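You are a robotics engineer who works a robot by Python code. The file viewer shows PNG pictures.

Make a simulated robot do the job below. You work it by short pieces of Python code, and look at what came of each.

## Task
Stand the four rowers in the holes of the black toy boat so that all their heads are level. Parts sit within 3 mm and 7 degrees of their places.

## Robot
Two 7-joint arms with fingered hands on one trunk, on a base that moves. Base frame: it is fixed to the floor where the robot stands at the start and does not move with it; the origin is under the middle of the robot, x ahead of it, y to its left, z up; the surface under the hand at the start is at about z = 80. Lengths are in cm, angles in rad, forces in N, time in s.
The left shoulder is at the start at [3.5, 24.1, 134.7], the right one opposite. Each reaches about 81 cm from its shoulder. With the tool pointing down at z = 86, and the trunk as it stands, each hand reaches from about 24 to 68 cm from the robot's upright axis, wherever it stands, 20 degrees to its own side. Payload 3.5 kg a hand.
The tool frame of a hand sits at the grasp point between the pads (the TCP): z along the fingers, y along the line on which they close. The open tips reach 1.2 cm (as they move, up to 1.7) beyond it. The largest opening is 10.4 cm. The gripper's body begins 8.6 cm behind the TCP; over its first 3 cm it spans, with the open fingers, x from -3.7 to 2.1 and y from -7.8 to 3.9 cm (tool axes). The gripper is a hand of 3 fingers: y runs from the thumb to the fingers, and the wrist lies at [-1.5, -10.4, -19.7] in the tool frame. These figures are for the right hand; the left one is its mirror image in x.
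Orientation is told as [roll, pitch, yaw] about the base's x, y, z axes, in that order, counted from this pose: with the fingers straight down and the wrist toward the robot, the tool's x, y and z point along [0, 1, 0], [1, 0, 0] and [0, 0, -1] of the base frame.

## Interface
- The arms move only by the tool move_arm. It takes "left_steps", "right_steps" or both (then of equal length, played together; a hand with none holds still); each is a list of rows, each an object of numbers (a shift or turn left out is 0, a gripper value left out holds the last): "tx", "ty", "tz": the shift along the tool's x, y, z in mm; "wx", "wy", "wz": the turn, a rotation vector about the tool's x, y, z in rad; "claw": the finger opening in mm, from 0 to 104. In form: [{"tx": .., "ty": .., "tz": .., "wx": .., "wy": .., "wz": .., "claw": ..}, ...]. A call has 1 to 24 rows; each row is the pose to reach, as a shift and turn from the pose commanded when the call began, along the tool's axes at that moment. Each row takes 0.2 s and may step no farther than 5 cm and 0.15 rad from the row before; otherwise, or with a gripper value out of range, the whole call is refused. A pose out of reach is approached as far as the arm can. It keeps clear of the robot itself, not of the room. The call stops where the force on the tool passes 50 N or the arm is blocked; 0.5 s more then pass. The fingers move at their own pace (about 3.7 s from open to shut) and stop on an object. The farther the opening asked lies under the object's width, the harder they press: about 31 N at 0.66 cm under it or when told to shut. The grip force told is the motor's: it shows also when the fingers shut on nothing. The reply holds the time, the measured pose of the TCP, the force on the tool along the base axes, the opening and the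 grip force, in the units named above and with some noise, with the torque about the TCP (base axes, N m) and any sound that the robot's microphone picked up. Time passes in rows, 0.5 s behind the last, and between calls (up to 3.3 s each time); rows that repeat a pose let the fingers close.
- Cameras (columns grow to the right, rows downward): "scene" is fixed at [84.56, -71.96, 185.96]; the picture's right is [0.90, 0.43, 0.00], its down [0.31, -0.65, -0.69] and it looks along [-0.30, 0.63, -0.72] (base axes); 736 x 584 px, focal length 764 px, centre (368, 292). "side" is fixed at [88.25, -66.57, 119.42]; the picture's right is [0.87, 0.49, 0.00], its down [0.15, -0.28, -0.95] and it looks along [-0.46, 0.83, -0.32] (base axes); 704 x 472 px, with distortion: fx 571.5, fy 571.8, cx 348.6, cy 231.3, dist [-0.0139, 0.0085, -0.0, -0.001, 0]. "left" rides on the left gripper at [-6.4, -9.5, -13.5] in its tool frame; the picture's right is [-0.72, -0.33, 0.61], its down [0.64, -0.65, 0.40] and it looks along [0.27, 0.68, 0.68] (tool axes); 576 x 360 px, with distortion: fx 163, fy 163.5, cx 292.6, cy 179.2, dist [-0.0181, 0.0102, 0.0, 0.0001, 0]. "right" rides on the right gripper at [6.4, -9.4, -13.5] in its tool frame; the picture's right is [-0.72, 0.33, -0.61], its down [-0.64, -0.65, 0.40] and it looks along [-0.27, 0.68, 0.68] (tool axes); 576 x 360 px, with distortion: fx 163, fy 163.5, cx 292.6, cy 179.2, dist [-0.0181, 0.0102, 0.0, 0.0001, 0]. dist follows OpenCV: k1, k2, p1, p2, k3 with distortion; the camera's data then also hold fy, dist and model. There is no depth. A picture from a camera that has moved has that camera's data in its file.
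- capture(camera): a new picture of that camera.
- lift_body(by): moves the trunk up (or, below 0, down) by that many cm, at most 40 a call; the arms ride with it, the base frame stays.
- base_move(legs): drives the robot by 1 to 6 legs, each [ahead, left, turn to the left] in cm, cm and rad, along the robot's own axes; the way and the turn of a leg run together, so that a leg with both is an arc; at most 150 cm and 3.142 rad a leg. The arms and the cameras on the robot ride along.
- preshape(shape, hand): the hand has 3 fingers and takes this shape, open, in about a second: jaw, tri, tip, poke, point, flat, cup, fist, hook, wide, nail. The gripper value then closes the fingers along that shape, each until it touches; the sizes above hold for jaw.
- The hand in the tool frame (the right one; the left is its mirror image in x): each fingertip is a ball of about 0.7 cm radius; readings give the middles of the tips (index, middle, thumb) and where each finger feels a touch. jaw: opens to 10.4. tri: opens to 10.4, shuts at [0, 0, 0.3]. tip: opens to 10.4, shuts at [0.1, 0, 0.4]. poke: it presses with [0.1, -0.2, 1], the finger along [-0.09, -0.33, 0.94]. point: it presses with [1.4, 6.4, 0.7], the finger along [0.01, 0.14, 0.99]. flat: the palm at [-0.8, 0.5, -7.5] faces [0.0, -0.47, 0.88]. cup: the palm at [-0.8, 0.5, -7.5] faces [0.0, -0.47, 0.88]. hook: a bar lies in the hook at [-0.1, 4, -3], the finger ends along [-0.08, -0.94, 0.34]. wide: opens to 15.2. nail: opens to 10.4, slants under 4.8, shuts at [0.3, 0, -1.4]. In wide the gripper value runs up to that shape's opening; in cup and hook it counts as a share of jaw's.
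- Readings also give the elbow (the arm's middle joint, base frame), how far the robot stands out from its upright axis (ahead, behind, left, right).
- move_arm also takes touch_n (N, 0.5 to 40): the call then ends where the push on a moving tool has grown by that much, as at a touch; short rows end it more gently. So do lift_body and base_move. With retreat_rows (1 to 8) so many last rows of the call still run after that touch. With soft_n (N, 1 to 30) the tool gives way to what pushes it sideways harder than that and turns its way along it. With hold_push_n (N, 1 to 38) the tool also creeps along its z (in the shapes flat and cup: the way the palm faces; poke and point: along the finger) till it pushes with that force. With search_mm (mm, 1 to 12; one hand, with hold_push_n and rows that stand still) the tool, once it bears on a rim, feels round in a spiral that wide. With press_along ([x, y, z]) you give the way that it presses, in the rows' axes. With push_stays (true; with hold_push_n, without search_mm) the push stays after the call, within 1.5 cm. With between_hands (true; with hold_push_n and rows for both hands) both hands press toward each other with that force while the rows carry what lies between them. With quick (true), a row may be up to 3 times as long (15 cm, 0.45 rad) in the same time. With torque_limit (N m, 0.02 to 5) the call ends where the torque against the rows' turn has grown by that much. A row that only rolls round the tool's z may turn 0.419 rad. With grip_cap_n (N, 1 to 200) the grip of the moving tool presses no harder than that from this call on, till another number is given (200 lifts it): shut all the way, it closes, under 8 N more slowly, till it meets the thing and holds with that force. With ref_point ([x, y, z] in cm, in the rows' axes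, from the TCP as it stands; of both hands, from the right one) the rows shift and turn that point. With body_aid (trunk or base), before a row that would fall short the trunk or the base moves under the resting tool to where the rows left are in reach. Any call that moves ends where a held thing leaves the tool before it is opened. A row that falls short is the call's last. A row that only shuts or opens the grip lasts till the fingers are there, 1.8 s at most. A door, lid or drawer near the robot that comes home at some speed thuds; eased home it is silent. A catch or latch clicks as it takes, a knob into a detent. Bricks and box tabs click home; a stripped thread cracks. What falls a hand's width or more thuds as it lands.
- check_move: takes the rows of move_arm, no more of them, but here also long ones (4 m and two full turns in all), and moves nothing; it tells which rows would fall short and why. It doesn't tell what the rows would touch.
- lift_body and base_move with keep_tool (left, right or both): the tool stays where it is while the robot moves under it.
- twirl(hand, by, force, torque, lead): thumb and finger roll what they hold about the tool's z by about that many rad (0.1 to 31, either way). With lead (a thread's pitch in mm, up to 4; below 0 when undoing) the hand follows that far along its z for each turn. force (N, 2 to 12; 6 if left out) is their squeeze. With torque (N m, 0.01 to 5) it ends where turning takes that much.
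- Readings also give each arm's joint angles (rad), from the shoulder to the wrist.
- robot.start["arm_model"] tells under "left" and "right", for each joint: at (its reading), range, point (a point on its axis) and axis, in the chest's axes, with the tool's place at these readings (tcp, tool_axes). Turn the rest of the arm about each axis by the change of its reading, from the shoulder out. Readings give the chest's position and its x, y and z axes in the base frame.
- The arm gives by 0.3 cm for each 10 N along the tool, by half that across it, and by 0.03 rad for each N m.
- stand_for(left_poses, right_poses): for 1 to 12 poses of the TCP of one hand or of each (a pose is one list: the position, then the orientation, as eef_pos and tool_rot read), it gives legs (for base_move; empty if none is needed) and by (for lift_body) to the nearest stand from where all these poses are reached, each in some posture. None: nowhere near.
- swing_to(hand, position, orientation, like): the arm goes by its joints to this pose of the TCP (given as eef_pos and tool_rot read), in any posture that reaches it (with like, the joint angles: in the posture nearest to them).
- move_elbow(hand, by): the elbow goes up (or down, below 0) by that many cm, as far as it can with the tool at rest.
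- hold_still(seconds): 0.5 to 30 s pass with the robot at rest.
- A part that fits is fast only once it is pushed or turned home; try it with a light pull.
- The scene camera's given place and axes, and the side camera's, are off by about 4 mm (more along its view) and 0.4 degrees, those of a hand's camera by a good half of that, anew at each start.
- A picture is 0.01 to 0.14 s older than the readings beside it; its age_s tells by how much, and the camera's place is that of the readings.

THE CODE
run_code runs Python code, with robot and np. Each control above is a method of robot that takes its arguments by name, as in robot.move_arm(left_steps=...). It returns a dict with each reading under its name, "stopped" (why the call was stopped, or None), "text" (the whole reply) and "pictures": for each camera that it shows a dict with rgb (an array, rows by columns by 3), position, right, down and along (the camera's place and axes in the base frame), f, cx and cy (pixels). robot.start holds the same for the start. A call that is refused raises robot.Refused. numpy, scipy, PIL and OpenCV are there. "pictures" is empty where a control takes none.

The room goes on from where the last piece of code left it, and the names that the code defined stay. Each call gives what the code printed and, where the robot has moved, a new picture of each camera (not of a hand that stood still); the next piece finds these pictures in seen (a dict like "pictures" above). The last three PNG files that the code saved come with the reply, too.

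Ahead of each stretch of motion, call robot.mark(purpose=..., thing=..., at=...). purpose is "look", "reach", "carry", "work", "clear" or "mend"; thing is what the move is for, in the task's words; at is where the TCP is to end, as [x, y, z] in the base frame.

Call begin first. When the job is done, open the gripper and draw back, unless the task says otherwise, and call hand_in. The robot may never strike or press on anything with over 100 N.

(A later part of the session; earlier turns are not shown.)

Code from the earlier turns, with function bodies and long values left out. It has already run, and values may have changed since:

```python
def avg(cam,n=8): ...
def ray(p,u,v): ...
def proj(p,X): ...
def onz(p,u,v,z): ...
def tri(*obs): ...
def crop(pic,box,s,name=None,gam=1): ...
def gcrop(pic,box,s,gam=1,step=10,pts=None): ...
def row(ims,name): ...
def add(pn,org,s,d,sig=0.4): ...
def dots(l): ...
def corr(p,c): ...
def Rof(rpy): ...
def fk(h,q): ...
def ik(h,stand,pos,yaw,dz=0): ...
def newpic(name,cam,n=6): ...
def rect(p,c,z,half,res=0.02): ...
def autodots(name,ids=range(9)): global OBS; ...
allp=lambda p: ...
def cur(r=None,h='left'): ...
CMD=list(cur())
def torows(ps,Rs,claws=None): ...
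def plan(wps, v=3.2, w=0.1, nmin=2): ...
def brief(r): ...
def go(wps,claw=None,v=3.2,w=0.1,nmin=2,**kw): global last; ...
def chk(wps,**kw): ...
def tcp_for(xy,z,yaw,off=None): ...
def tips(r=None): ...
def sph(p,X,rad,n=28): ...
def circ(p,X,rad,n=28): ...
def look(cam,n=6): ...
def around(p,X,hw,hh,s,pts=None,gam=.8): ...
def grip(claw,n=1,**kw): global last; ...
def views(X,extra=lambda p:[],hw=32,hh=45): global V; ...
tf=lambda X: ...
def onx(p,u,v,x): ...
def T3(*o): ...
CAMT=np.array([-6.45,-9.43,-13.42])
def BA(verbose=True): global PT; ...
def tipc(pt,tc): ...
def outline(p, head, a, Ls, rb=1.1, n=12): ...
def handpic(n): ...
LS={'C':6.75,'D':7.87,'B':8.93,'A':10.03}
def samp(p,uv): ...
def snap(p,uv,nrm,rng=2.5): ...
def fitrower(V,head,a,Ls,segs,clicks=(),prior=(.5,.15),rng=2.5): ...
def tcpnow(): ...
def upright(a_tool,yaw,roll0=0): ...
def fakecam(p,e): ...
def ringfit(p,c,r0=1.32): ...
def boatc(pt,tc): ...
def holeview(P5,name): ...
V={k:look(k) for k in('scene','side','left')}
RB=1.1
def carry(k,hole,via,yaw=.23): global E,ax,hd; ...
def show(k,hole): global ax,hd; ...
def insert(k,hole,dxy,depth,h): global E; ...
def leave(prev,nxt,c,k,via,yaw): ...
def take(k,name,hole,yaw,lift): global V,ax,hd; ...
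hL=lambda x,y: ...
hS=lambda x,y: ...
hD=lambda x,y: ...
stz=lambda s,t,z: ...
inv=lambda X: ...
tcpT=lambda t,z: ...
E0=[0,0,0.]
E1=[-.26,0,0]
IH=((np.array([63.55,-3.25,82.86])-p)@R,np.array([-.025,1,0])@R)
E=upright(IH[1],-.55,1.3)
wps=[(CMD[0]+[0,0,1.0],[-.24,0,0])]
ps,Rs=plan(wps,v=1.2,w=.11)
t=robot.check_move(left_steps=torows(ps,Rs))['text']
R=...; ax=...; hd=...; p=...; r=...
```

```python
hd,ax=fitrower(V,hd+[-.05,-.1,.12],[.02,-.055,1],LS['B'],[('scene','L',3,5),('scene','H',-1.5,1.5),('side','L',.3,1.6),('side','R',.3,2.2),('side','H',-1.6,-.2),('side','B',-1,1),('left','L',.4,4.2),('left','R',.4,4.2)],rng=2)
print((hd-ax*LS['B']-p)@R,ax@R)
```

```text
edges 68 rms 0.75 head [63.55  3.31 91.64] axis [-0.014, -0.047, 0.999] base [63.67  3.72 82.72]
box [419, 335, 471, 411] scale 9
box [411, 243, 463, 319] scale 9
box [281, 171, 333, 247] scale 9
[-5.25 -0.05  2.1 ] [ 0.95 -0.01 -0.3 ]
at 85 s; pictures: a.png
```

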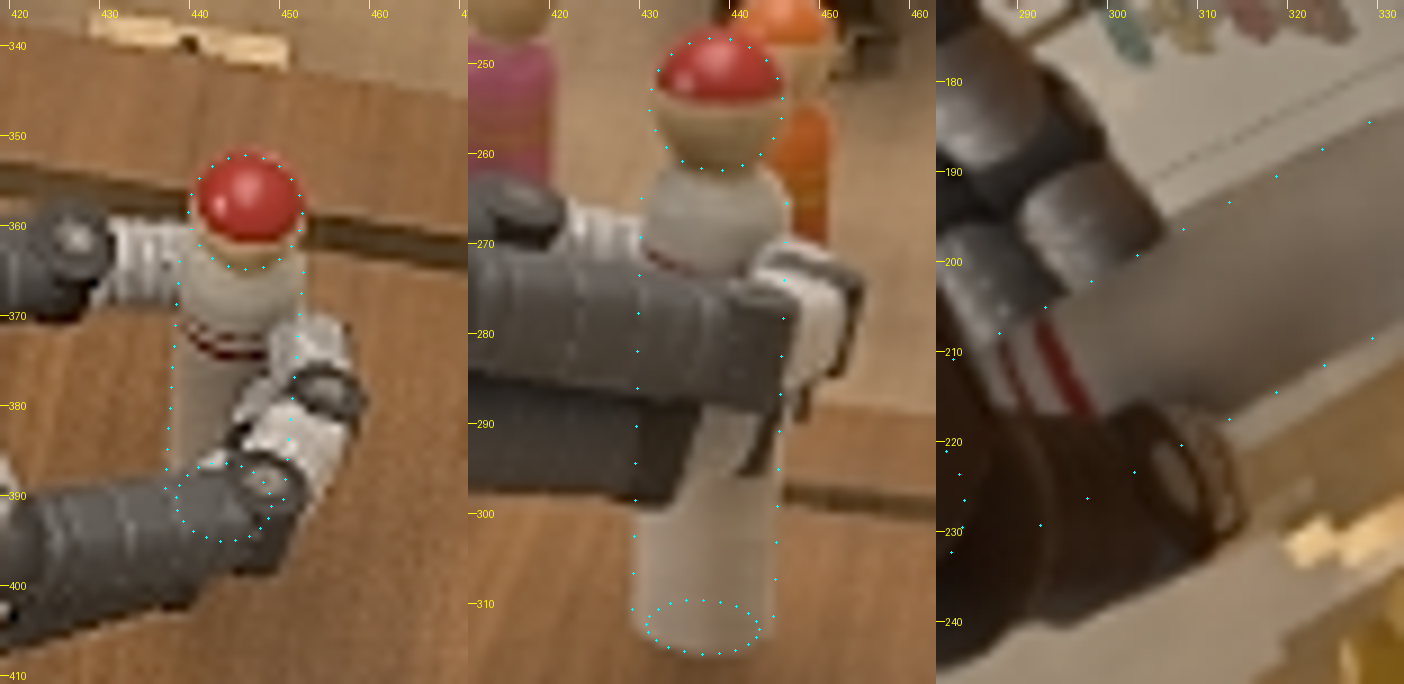

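```python
IH=((hd-ax*LS['B']-p)@R,ax@R);E=upright(IH[1],-.55,1.3);print(E)
end=CMD[0]+[0,0,-1.12]
r=go([(CMD[0]+[0,0,-.4],E),(end,E)],v=.3,w=.03,touch_n=2)
if r['stopped']:CMD[:]=[np.r_[end[:2],max(end[2],cur()[0][2])],Rof(E)]
p,R=tcpnow();hd=p+R@IH[0];hd[2]=81.76+8.87
views(hd-[0,0,4.5],lambda p:[outline(p,hd,[0,0,1],8.87,RB)],hw=45,hh=50)
```

```text
[np.float64(1.262115823069333), np.float64(0.011419631342986247), -0.55]
stopped: None {'left_eef_pos': [63.51, 2.85, 87.34], 'left_tool_rot': [1.268, 0.01, -0.551], 'left_wrist_force': [-0.3, 0.3, 0.5], 'left_torque': [-0.02, -0.04, 0.01], 'left_finger_gap': 1.78, 'left_finger_force': 7.2, 'left_fingertips': [[-0.61, 1.59, 0.34], [1.15, 1.63, 0.41], [0.02, -1.77, 0.26]], 'left_touch': [[-0.57, 1.03, 0.53], [1.02, 1.06, 0.34], [0.11, -1.15, 0.36]], 'left_joint angles': [0.173, 0.271, -0.93, 1.4, -1.018, -1.618, 0.499], 'left_elbow': [38.5, 17.61, 105.64]} chest [17.68, -4.85, 134.92] ['left_touch: [[-0.57, 1.03, 0.53], [1.02, 1.06, 0.34], [0.11, -1.15, 0.36]]', "left joints allow a turn about the tool's z of: [2.443, -0.873]"]
tcp read [63.51  2.85 87.34] cam [63.55  2.87 87.34] cmd [63.4   3.   87.18]
box [399, 330, 489, 430] scale 9
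box [392, 241, 482, 341] scale 9
box [265, 156, 355, 256] scale 9
at 86 s; pictures: scene, left, side, a.png, b.png
```

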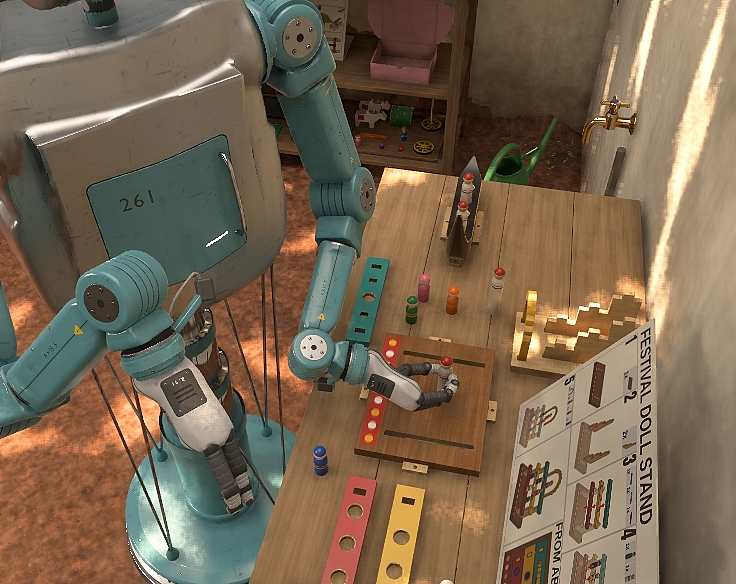

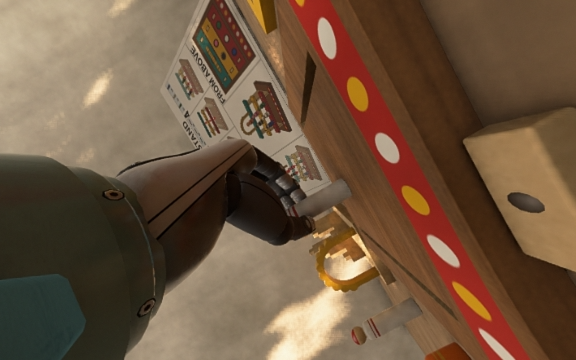

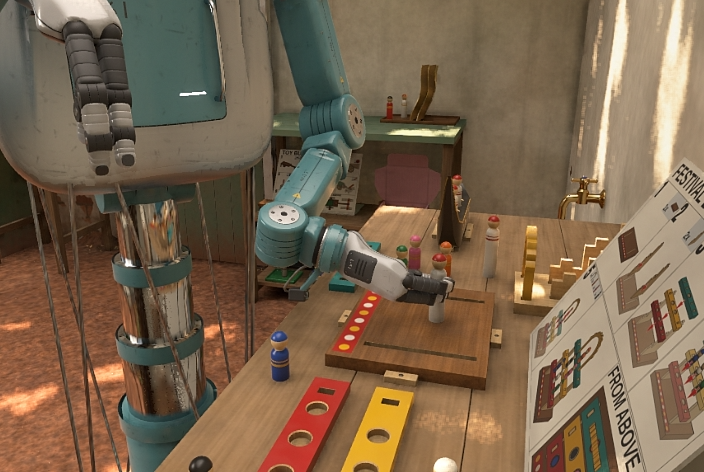

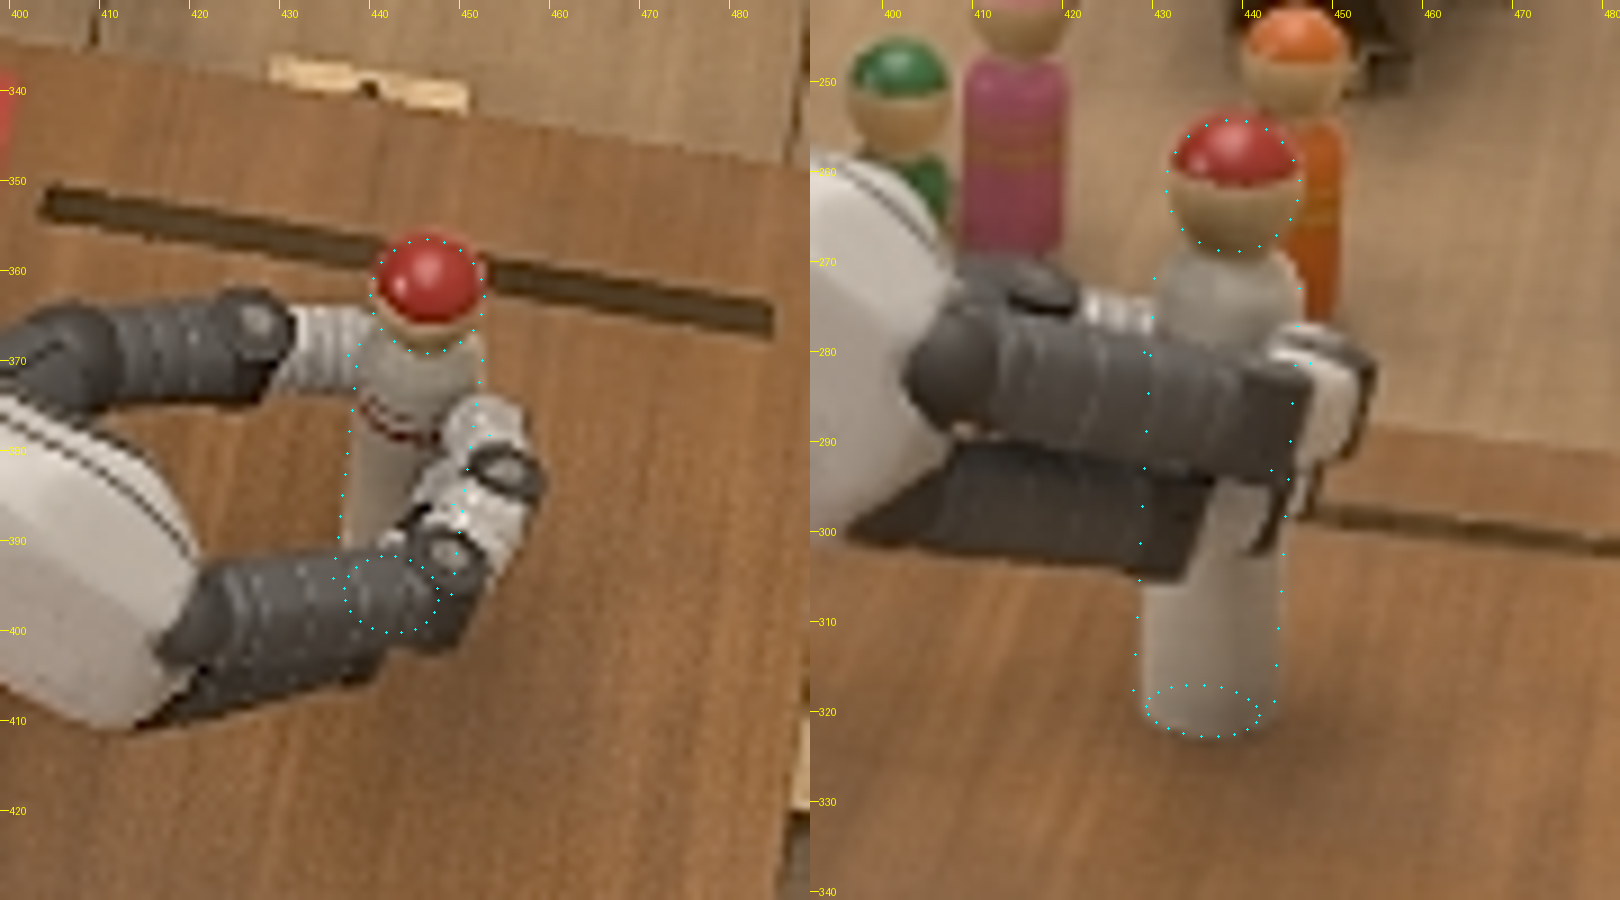

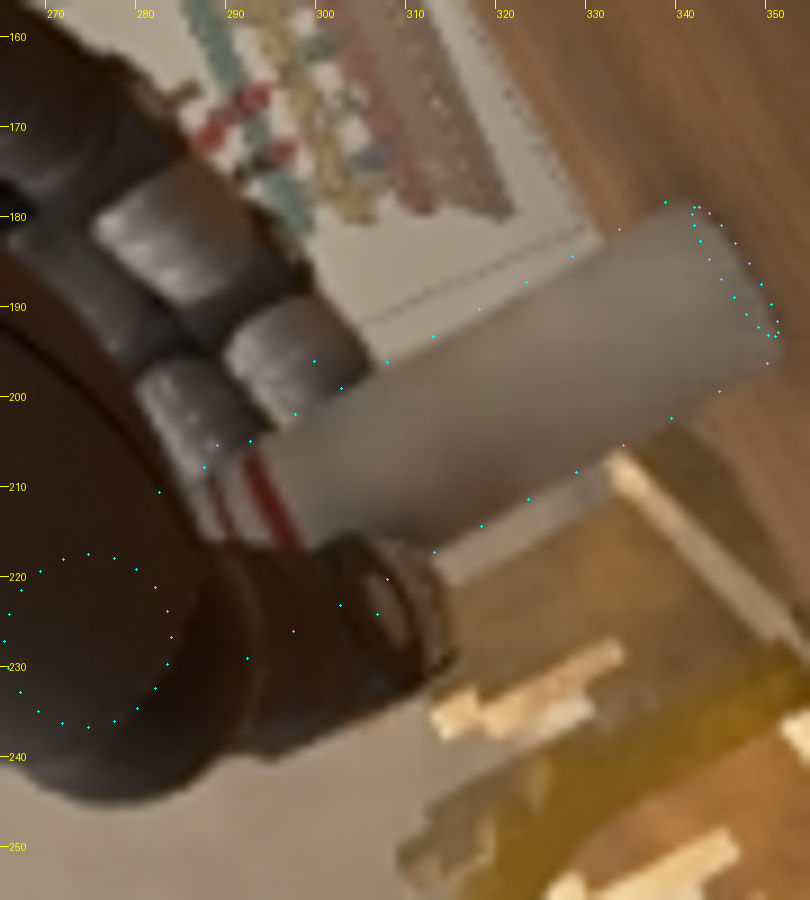

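```python
c=hd+[.06,.02,0];LS['B']=8.87;OFF=np.array([-.08,.03,0])
ps=[CMD[0]+[0,0,-.08]]*2+[CMD[0]+[0,0,-.08]]
rows=torows(ps,[CMD[1]]*3);rows[1]['claw']=26;rows[2]['claw']=42
r=last=robot.move_arm(left_steps=rows);brief(r);CMD[0]=ps[-1]
assert not r['stopped'] and r['left_finger_gap']>3.6
t=tcp_for(c,c[2]-2.3,-.45)+[-.1,0,0]
wps=[(t,-.45)];ps,Rs=plan(wps,w=.11);tx=robot.check_move(left_steps=torows(ps,Rs))['text'];print(tx)
if tx.startswith('every'):
    r=go(wps,w=.11);p,R=tcpnow();print('rower in tool',(c-p)@R)
    views(c+[0,0,-2],lambda p:[outline(p,c,[0,0,1],LS['B'],RB)],hw=40,hh=55)
```

```text
stopped: None {'left_eef_pos': [63.49, 3.03, 87.2], 'left_tool_rot': [1.268, 0.01, -0.551], 'left_wrist_force': [-0.9, -0.7, 0.0], 'left_mean force': [0.21, 0.1, -0.11], 'left_torque': [0.0, -0.03, 0.0], 'left_finger_gap': 3.97, 'left_finger_force': 0.0, 'left_fingertips': [[-0.65, 2.83, 0.43], [1.16, 2.79, 0.38], [0.08, -2.81, 0.26]], 'left_joint angles': [0.173, 0.269, -0.93, 1.395, -1.018, -1.614, 0.504], 'left_elbow': [38.5, 17.61, 105.64]} chest [17.68, -4.86, 134.92] ['left_mean force: [0.21, 0.1, -0.11]', 'right_mean force: [-0.02, 0.06, -0.14]', "left joints allow a turn about the tool's z of: [2.443, -0.873]"]
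every row is in reach
left fingertips at the last pose, as now bent (base frame): [[66.0, 1.7, 88.0], [66.7, 3.2, 88.0], [61.2, 4.8, 88.1]]
stopped: None {'left_eef_pos': [63.67, 3.4, 88.49], 'left_tool_rot': [0.003, 0.003, -0.45], 'left_wrist_force': [0.2, -0.4, -0.2], 'left_torque': [0.02, -0.01, 0.0], 'left_finger_gap': 4.03, 'left_finger_force': 0.0, 'left_fingertips': [[-0.65, 2.83, 0.43], [1.16, 2.79, 0.38], [0.02, -2.77, 0.38]], 'left_joint angles': [-0.12, 0.668, -0.309, 1.988, 0.194, -1.031, 0.642], 'left_elbow': [38.31, 31.83, 110.54]} chest [17.67, -4.85, 134.97] ["left joints allow a turn about the tool's z of: [3.84, -1.92]"]
tcp read [63.67  3.4  88.49] cam [63.71  3.37 88.4 ] cmd [63.63  3.4  88.33]
rower in tool [-0.04  0.06 -2.19]
box [405, 315, 485, 425] scale 9
box [398, 220, 478, 330] scale 9
box [258, 153, 338, 263] scale 9
at 91 s; pictures: scene, left, side, a.png, b.png
```

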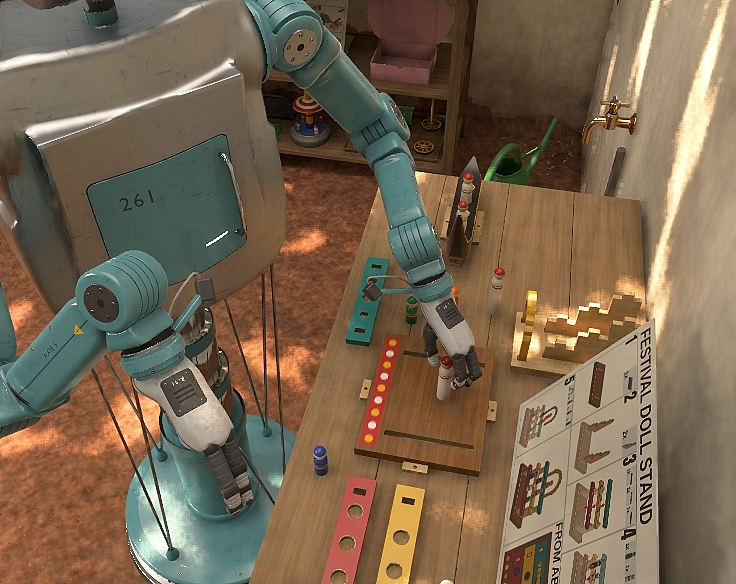

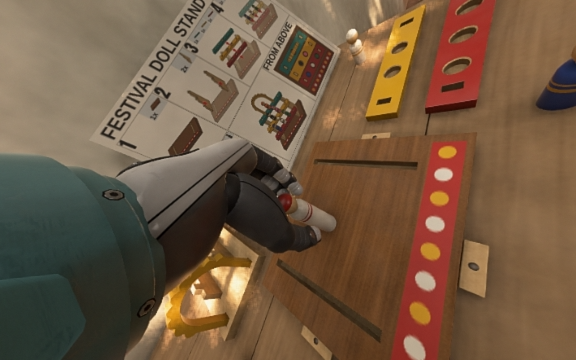

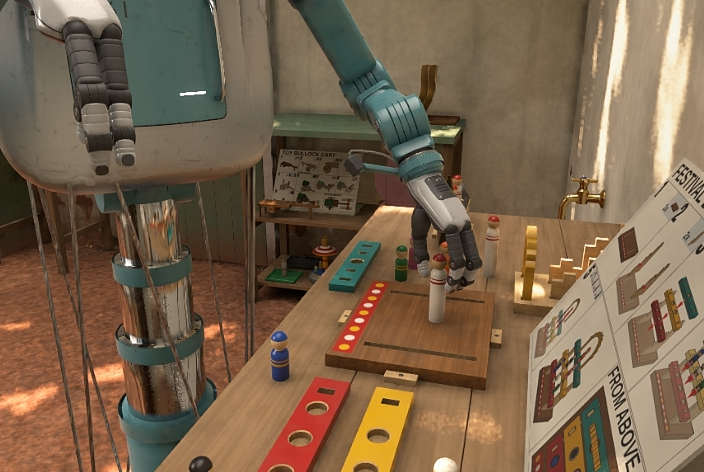

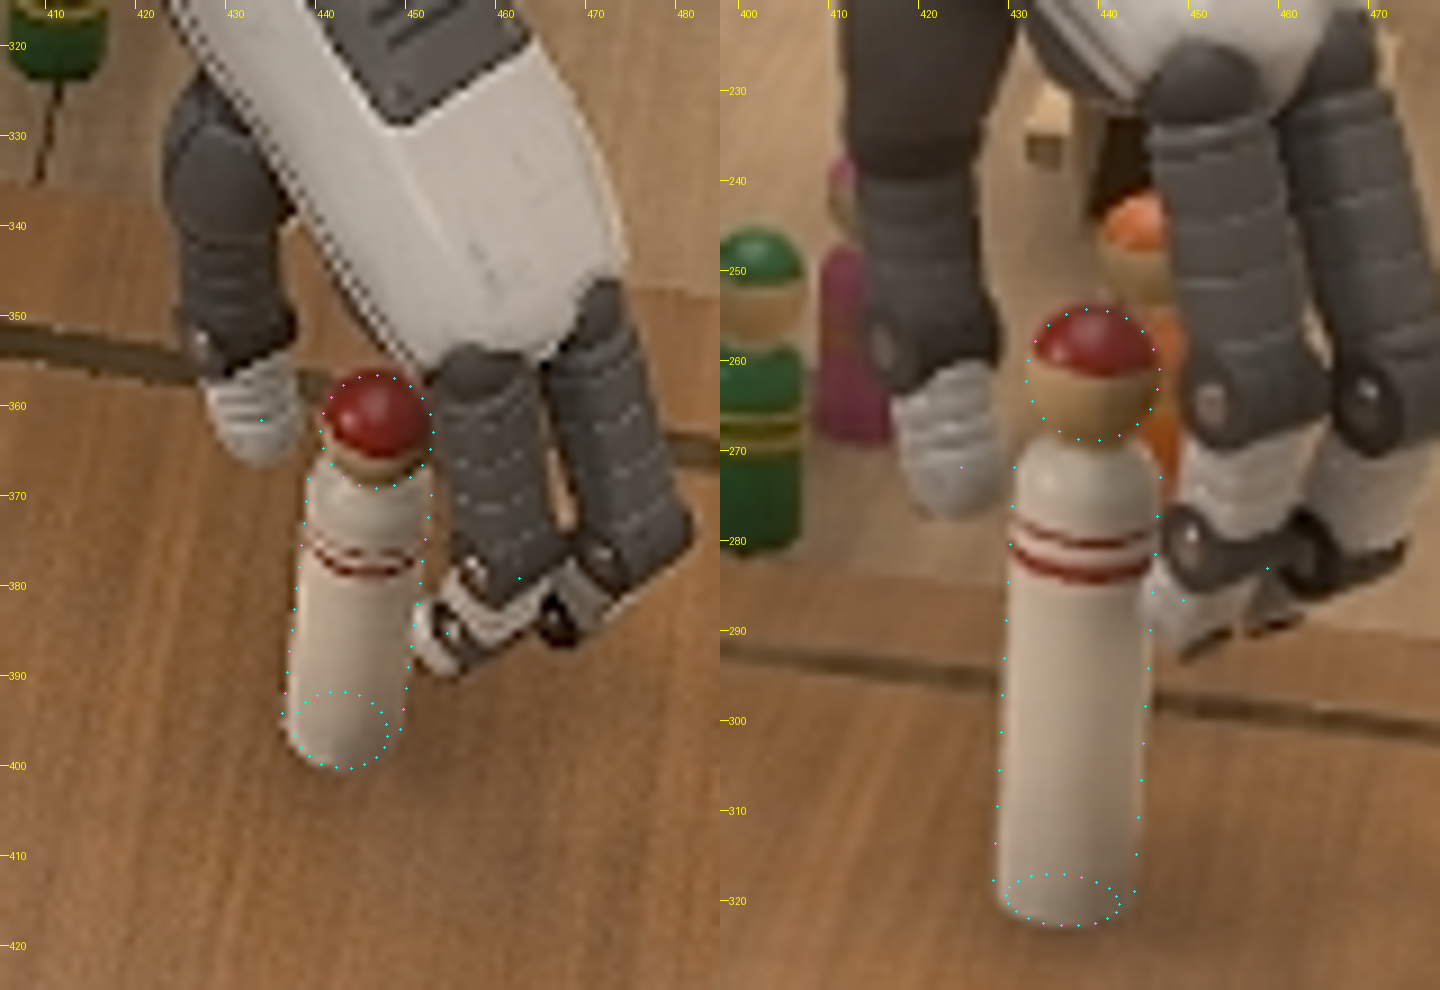

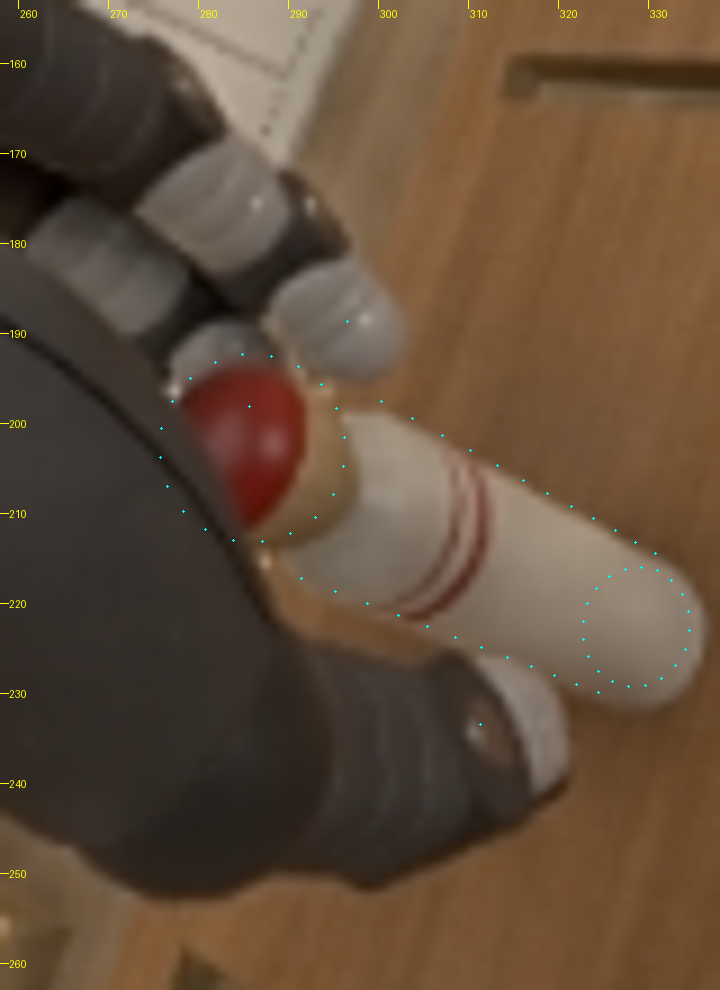

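```python
def close_on(dx,dy=0,to=17):
    global last
    t=CMD[0]+CMD[1]@[dx,dy,0];rows=torows([t]*4,[CMD[1]]*4)
    for q,cl in zip(rows,(26,26,to,to)):q['claw']=cl
    r=last=robot.move_arm(left_steps=rows,grip_cap_n=7);brief(r);CMD[0]=t;return r
r=close_on(.16)
views(c+[0,0,-2],lambda p:[outline(p,c,[0,0,1],LS['B'],RB)],hw=40,hh=55)
```

```text
stopped: None {'left_eef_pos': [63.81, 3.6, 88.45], 'left_tool_rot': [0.003, 0.003, -0.45], 'left_wrist_force': [-0.1, -0.4, -0.1], 'left_mean force': [0.08, 0.33, -0.07], 'left_torque': [-0.02, 0.03, -0.05], 'left_finger_gap': 1.82, 'left_finger_force': 2.8, 'left_fingertips': [[-0.55, 1.61, 0.36], [1.05, 1.39, 0.32], [0.06, -1.55, 0.23]], 'left_touch': [[-0.39, 1.08, 0.38], None, [0.02, -0.94, 0.36]], 'left_joint angles': [-0.122, 0.672, -0.307, 1.986, 0.195, -1.03, 0.642], 'left_elbow': [38.08, 31.77, 110.59]} chest [17.68, -4.85, 134.97] ['left_mean force: [0.08, 0.33, -0.07]', 'left_touch: [[-0.39, 1.08, 0.38], -, [0.02, -0.94, 0.36]]', 'right_mean force: [-0.19, -0.18, -0.06]', "left joints allow a turn about the tool's z of: [3.84, -1.92]"]
box [405, 315, 485, 425] scale 9
box [398, 220, 478, 330] scale 9
box [260, 152, 340, 262] scale 9
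at 93 s; pictures: scene, left, side, a.png, b.png
```

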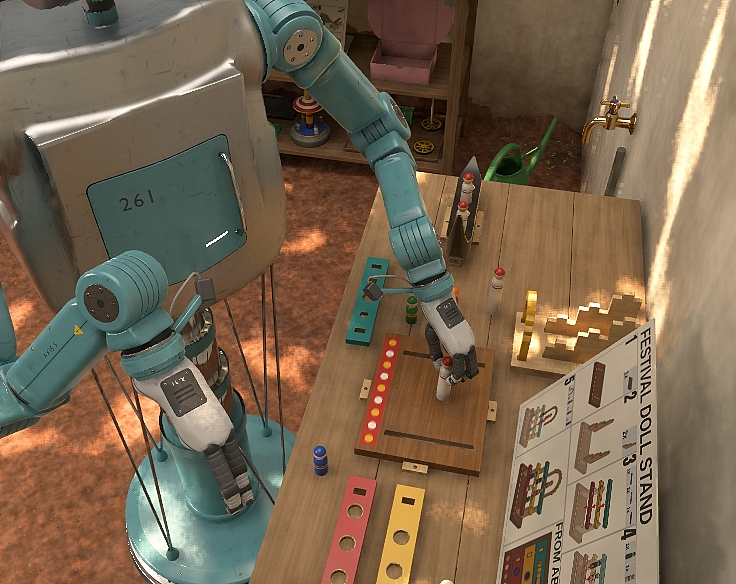

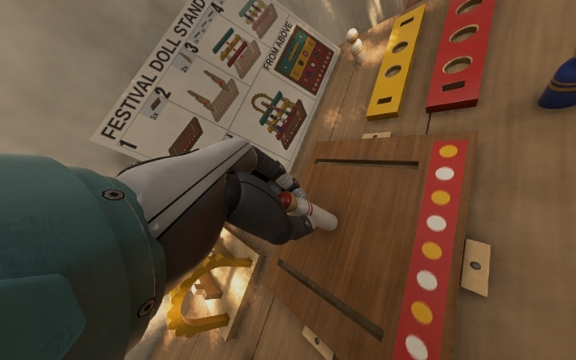

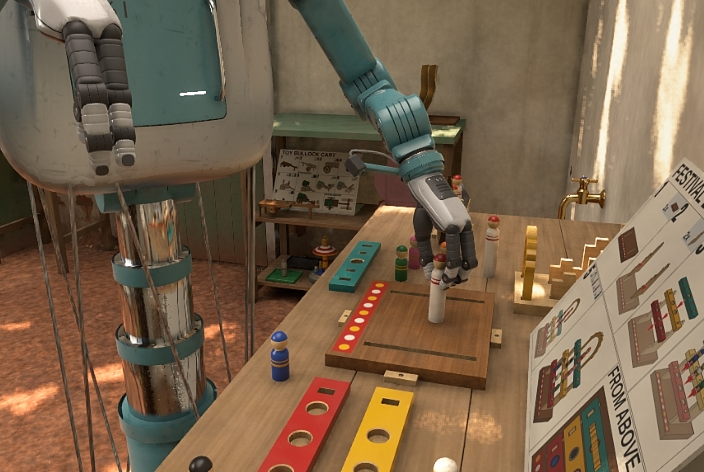

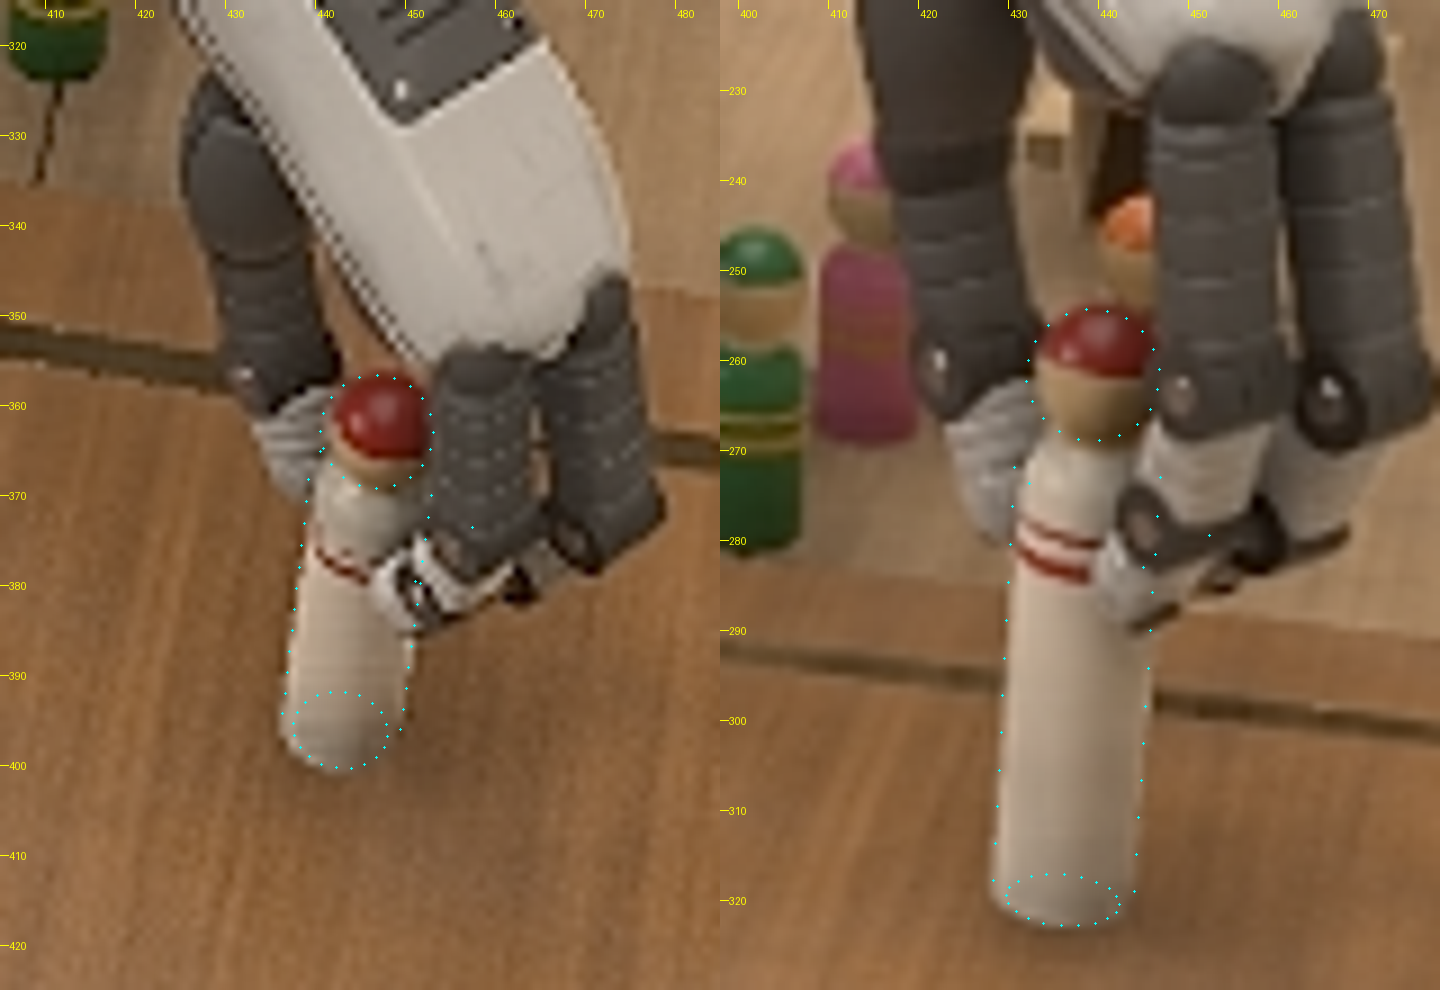

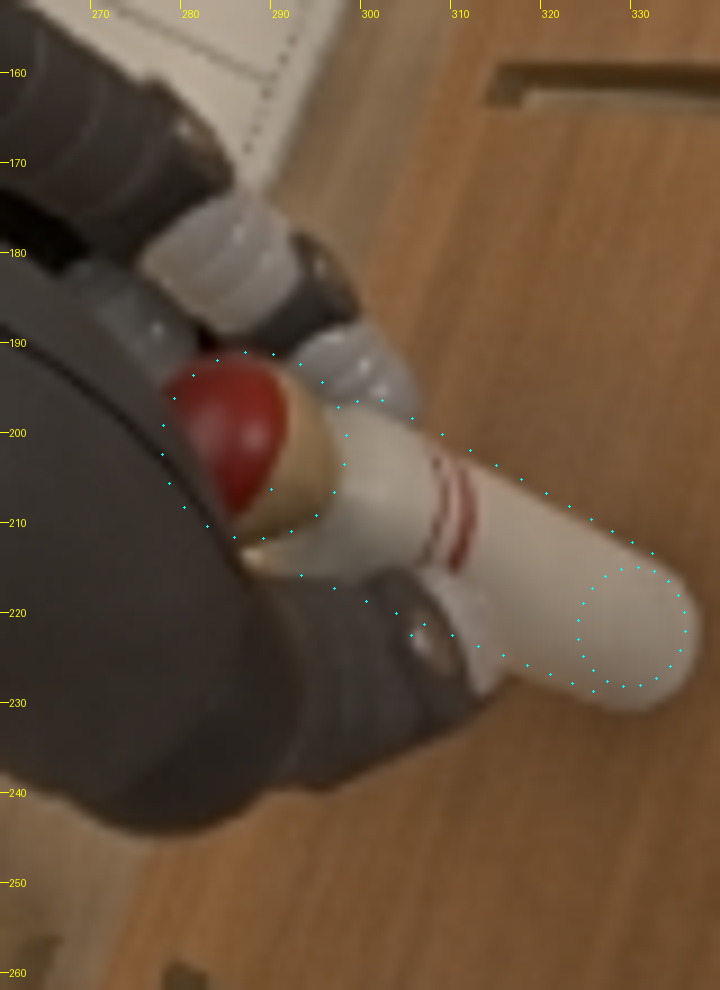

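```python
r=grip(13.9,n=2)
views(c+[0,0,-2],lambda p:[outline(p,c,[0,0,1],LS['B'],RB)],hw=40,hh=55)
```

```text
stopped: None {'left_eef_pos': [63.8, 3.59, 88.46], 'left_tool_rot': [0.003, 0.003, -0.45], 'left_wrist_force': [-0.2, 0.2, 0.5], 'left_mean force': [0.01, -0.2, -0.02], 'left_torque': [-0.02, 0.0, -0.01], 'left_finger_gap': 1.61, 'left_finger_force': 5.7, 'left_fingertips': [[-0.55, 1.61, 0.36], [1.06, 1.4, 0.4], [0.06, -1.55, 0.23]], 'left_touch': [[-0.49, 1.08, 0.41], [0.57, 0.91, 0.26], [0.12, -0.97, 0.24]], 'left_joint angles': [-0.122, 0.672, -0.307, 1.988, 0.195, -1.03, 0.642], 'left_elbow': [38.08, 31.77, 110.59]} chest [17.67, -4.85, 134.97] ['left_mean force: [0.01, -0.2, -0.02]', 'left_touch: [[-0.49, 1.08, 0.41], [0.57, 0.91, 0.26], [0.12, -0.97, 0.24]]', 'right_mean force: [0.16, 0.32, -0.13]', "left joints allow a turn about the tool's z of: [3.84, -1.92]"]
box [405, 315, 485, 425] scale 9
box [398, 220, 478, 330] scale 9
box [260, 152, 340, 262] scale 9
at 94 s; pictures: scene, side, a.png, b.png
```

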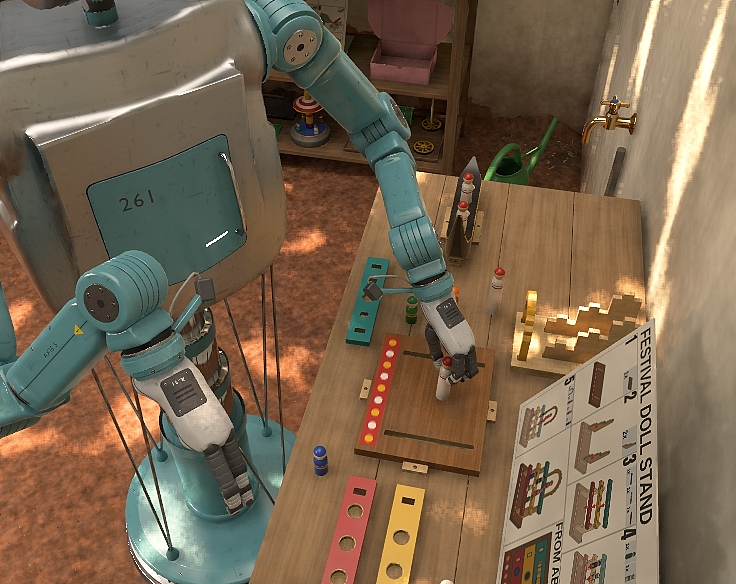

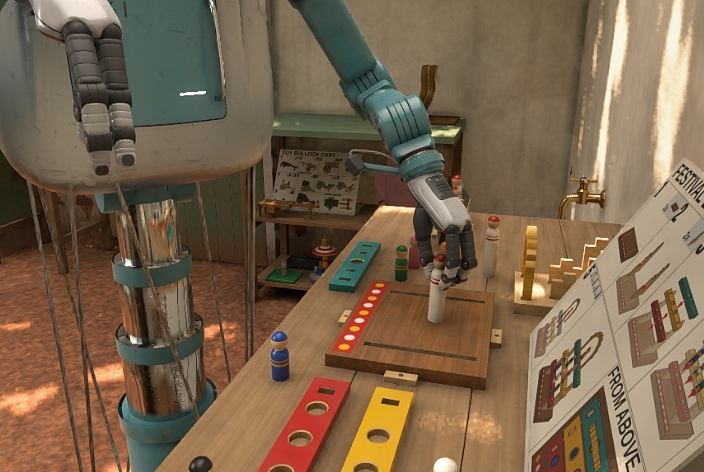

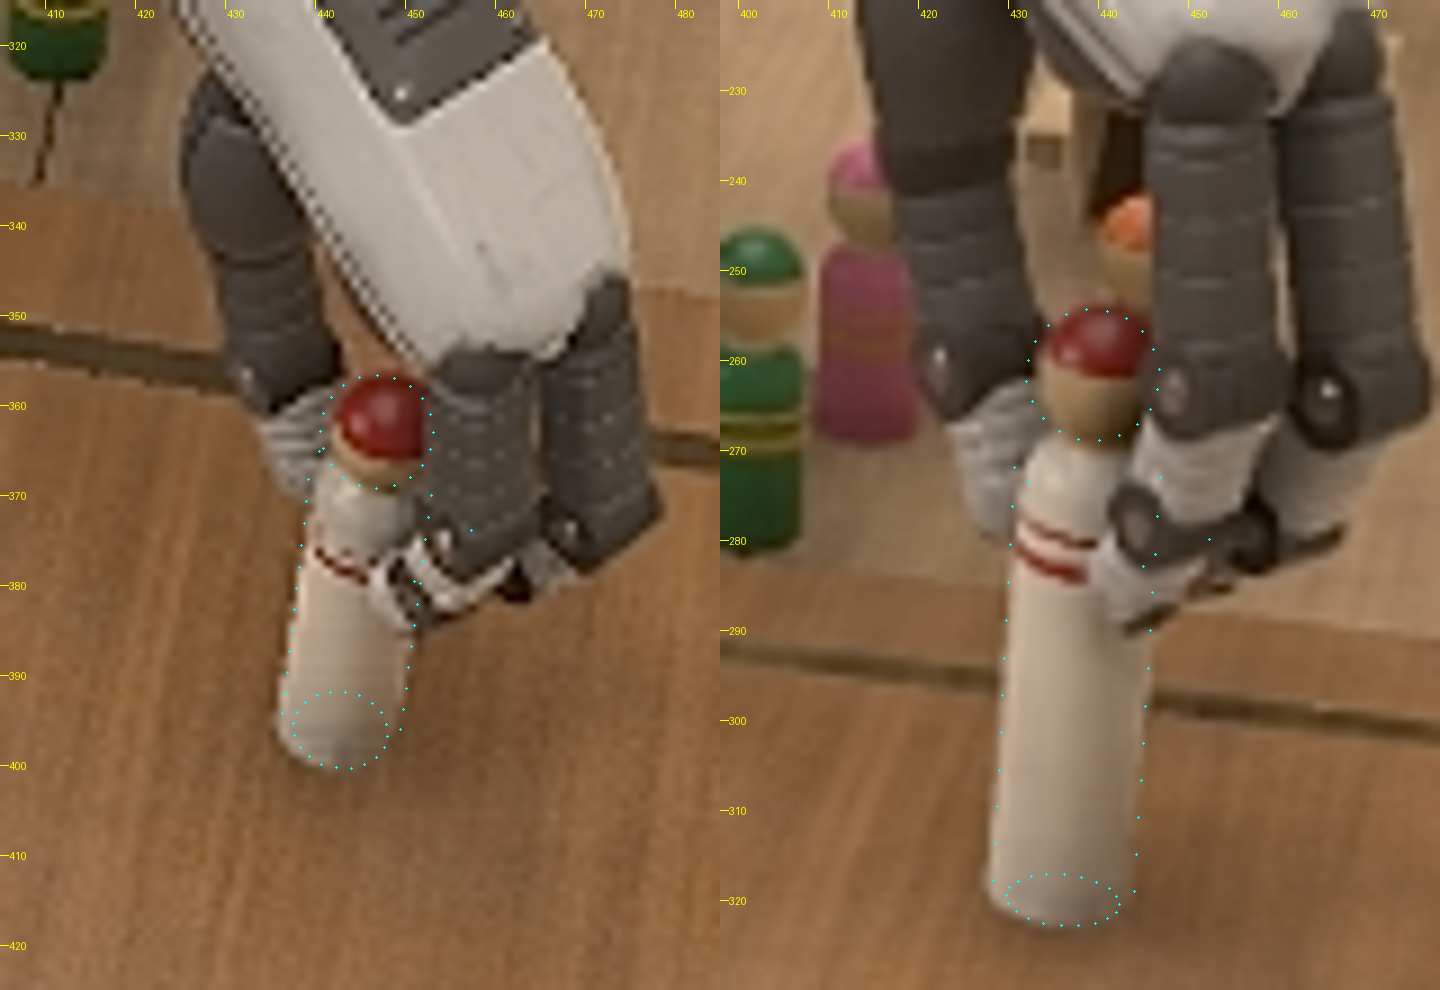

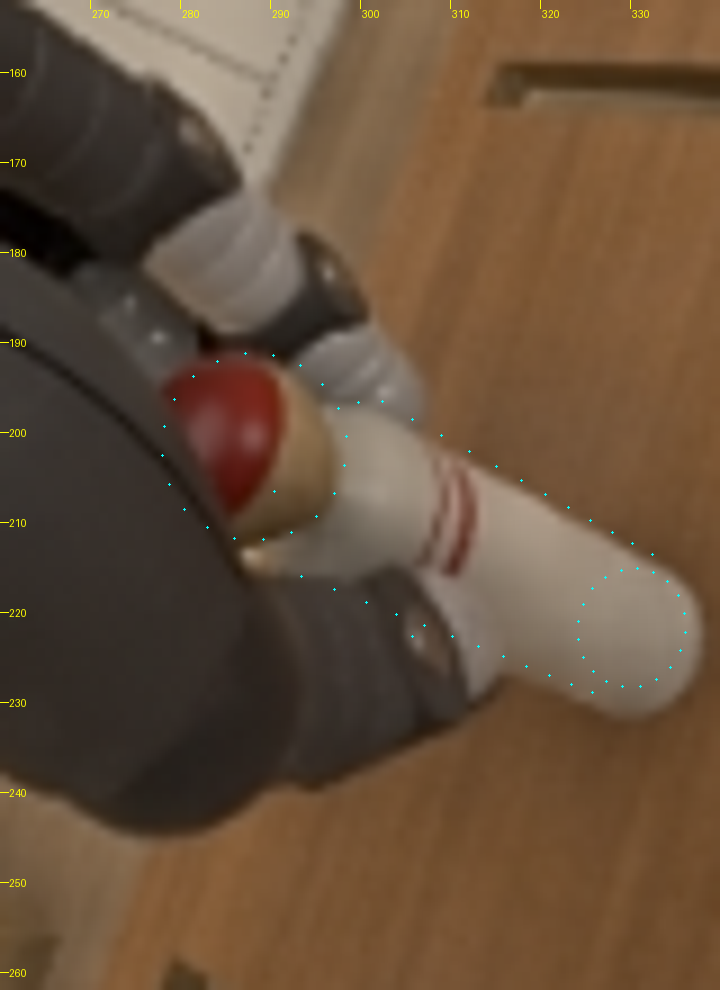

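```python
robot.mark(purpose='carry',thing='second-longest rower',at=[49.8,53.6,88.9])
r=go([(CMD[0]+[0,0,2],-.45),(CMD[0]+[0,.5,4.5],-.45)],v=1.4)
p,R=tcpnow();ax=R@[.015,.04,-1];hd=p+R@[0,.15,-2.2]
V={k:look(k) for k in('scene','side','left')}
hd,ax=fitrower(V,hd,ax,LS['B'],[('scene','L',.5,5.5),('scene','R',.4,1.8),('side','L',.5,5),('side','R',.5,3.8),('side','H',-1.2,.6),('left','R',.4,6),('left','L',.3,1.5),('side','B',-1.2,1.2),('left','B',-1.2,1.2)])
IH=((hd-ax*LS['B']-p)@R,ax@R);print('base in tool',IH[0],'axis',np.round(IH[1],3).tolist());HELD=V['left']
gcrop(HELD,(270,185,345,245),10,.8,pts=outline(HELD,hd,ax,LS['B'],RB)).save('b.png')
```

```text
stopped: None {'left_eef_pos': [63.78, 4.05, 92.89], 'left_tool_rot': [0.003, 0.001, -0.45], 'left_wrist_force': [0.1, 0.1, -0.8], 'left_torque': [-0.01, 0.01, -0.01], 'left_finger_gap': 1.71, 'left_finger_force': 5.9, 'left_fingertips': [[-0.55, 1.61, 0.36], [1.05, 1.36, 0.25], [0.06, -1.55, 0.23]], 'left_touch': [[-0.41, 1.14, 0.35], [0.56, 0.9, 0.33], [0.01, -0.98, 0.26]], 'left_joint angles': [-0.126, 0.735, -0.251, 2.126, 0.271, -1.148, 0.651], 'left_elbow': [39.17, 33.4, 111.87]} chest [17.67, -4.85, 134.97] ['left_touch: [[-0.41, 1.14, 0.35], [0.56, 0.9, 0.33], [0.01, -0.98, 0.26]]', "left joints allow a turn about the tool's z of: [3.84, -1.745]"]
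tcp read [63.78  4.05 92.89] cam [63.77  4.08 92.95] cmd [63.7   4.04 92.83]
edges 86 rms 0.74 head [63.71  3.96 94.96] axis [0.013, -0.004, 1.0] base [63.59  4.   86.09]
box [422, 320, 474, 396] scale 9
box [414, 219, 466, 295] scale 9
box [284, 175, 336, 251] scale 9
base in tool [-0.16 -0.13  6.84] axis [0.005, 0.013, -1.0]
at 95 s; pictures: scene, left, side, a.png, b.png
```

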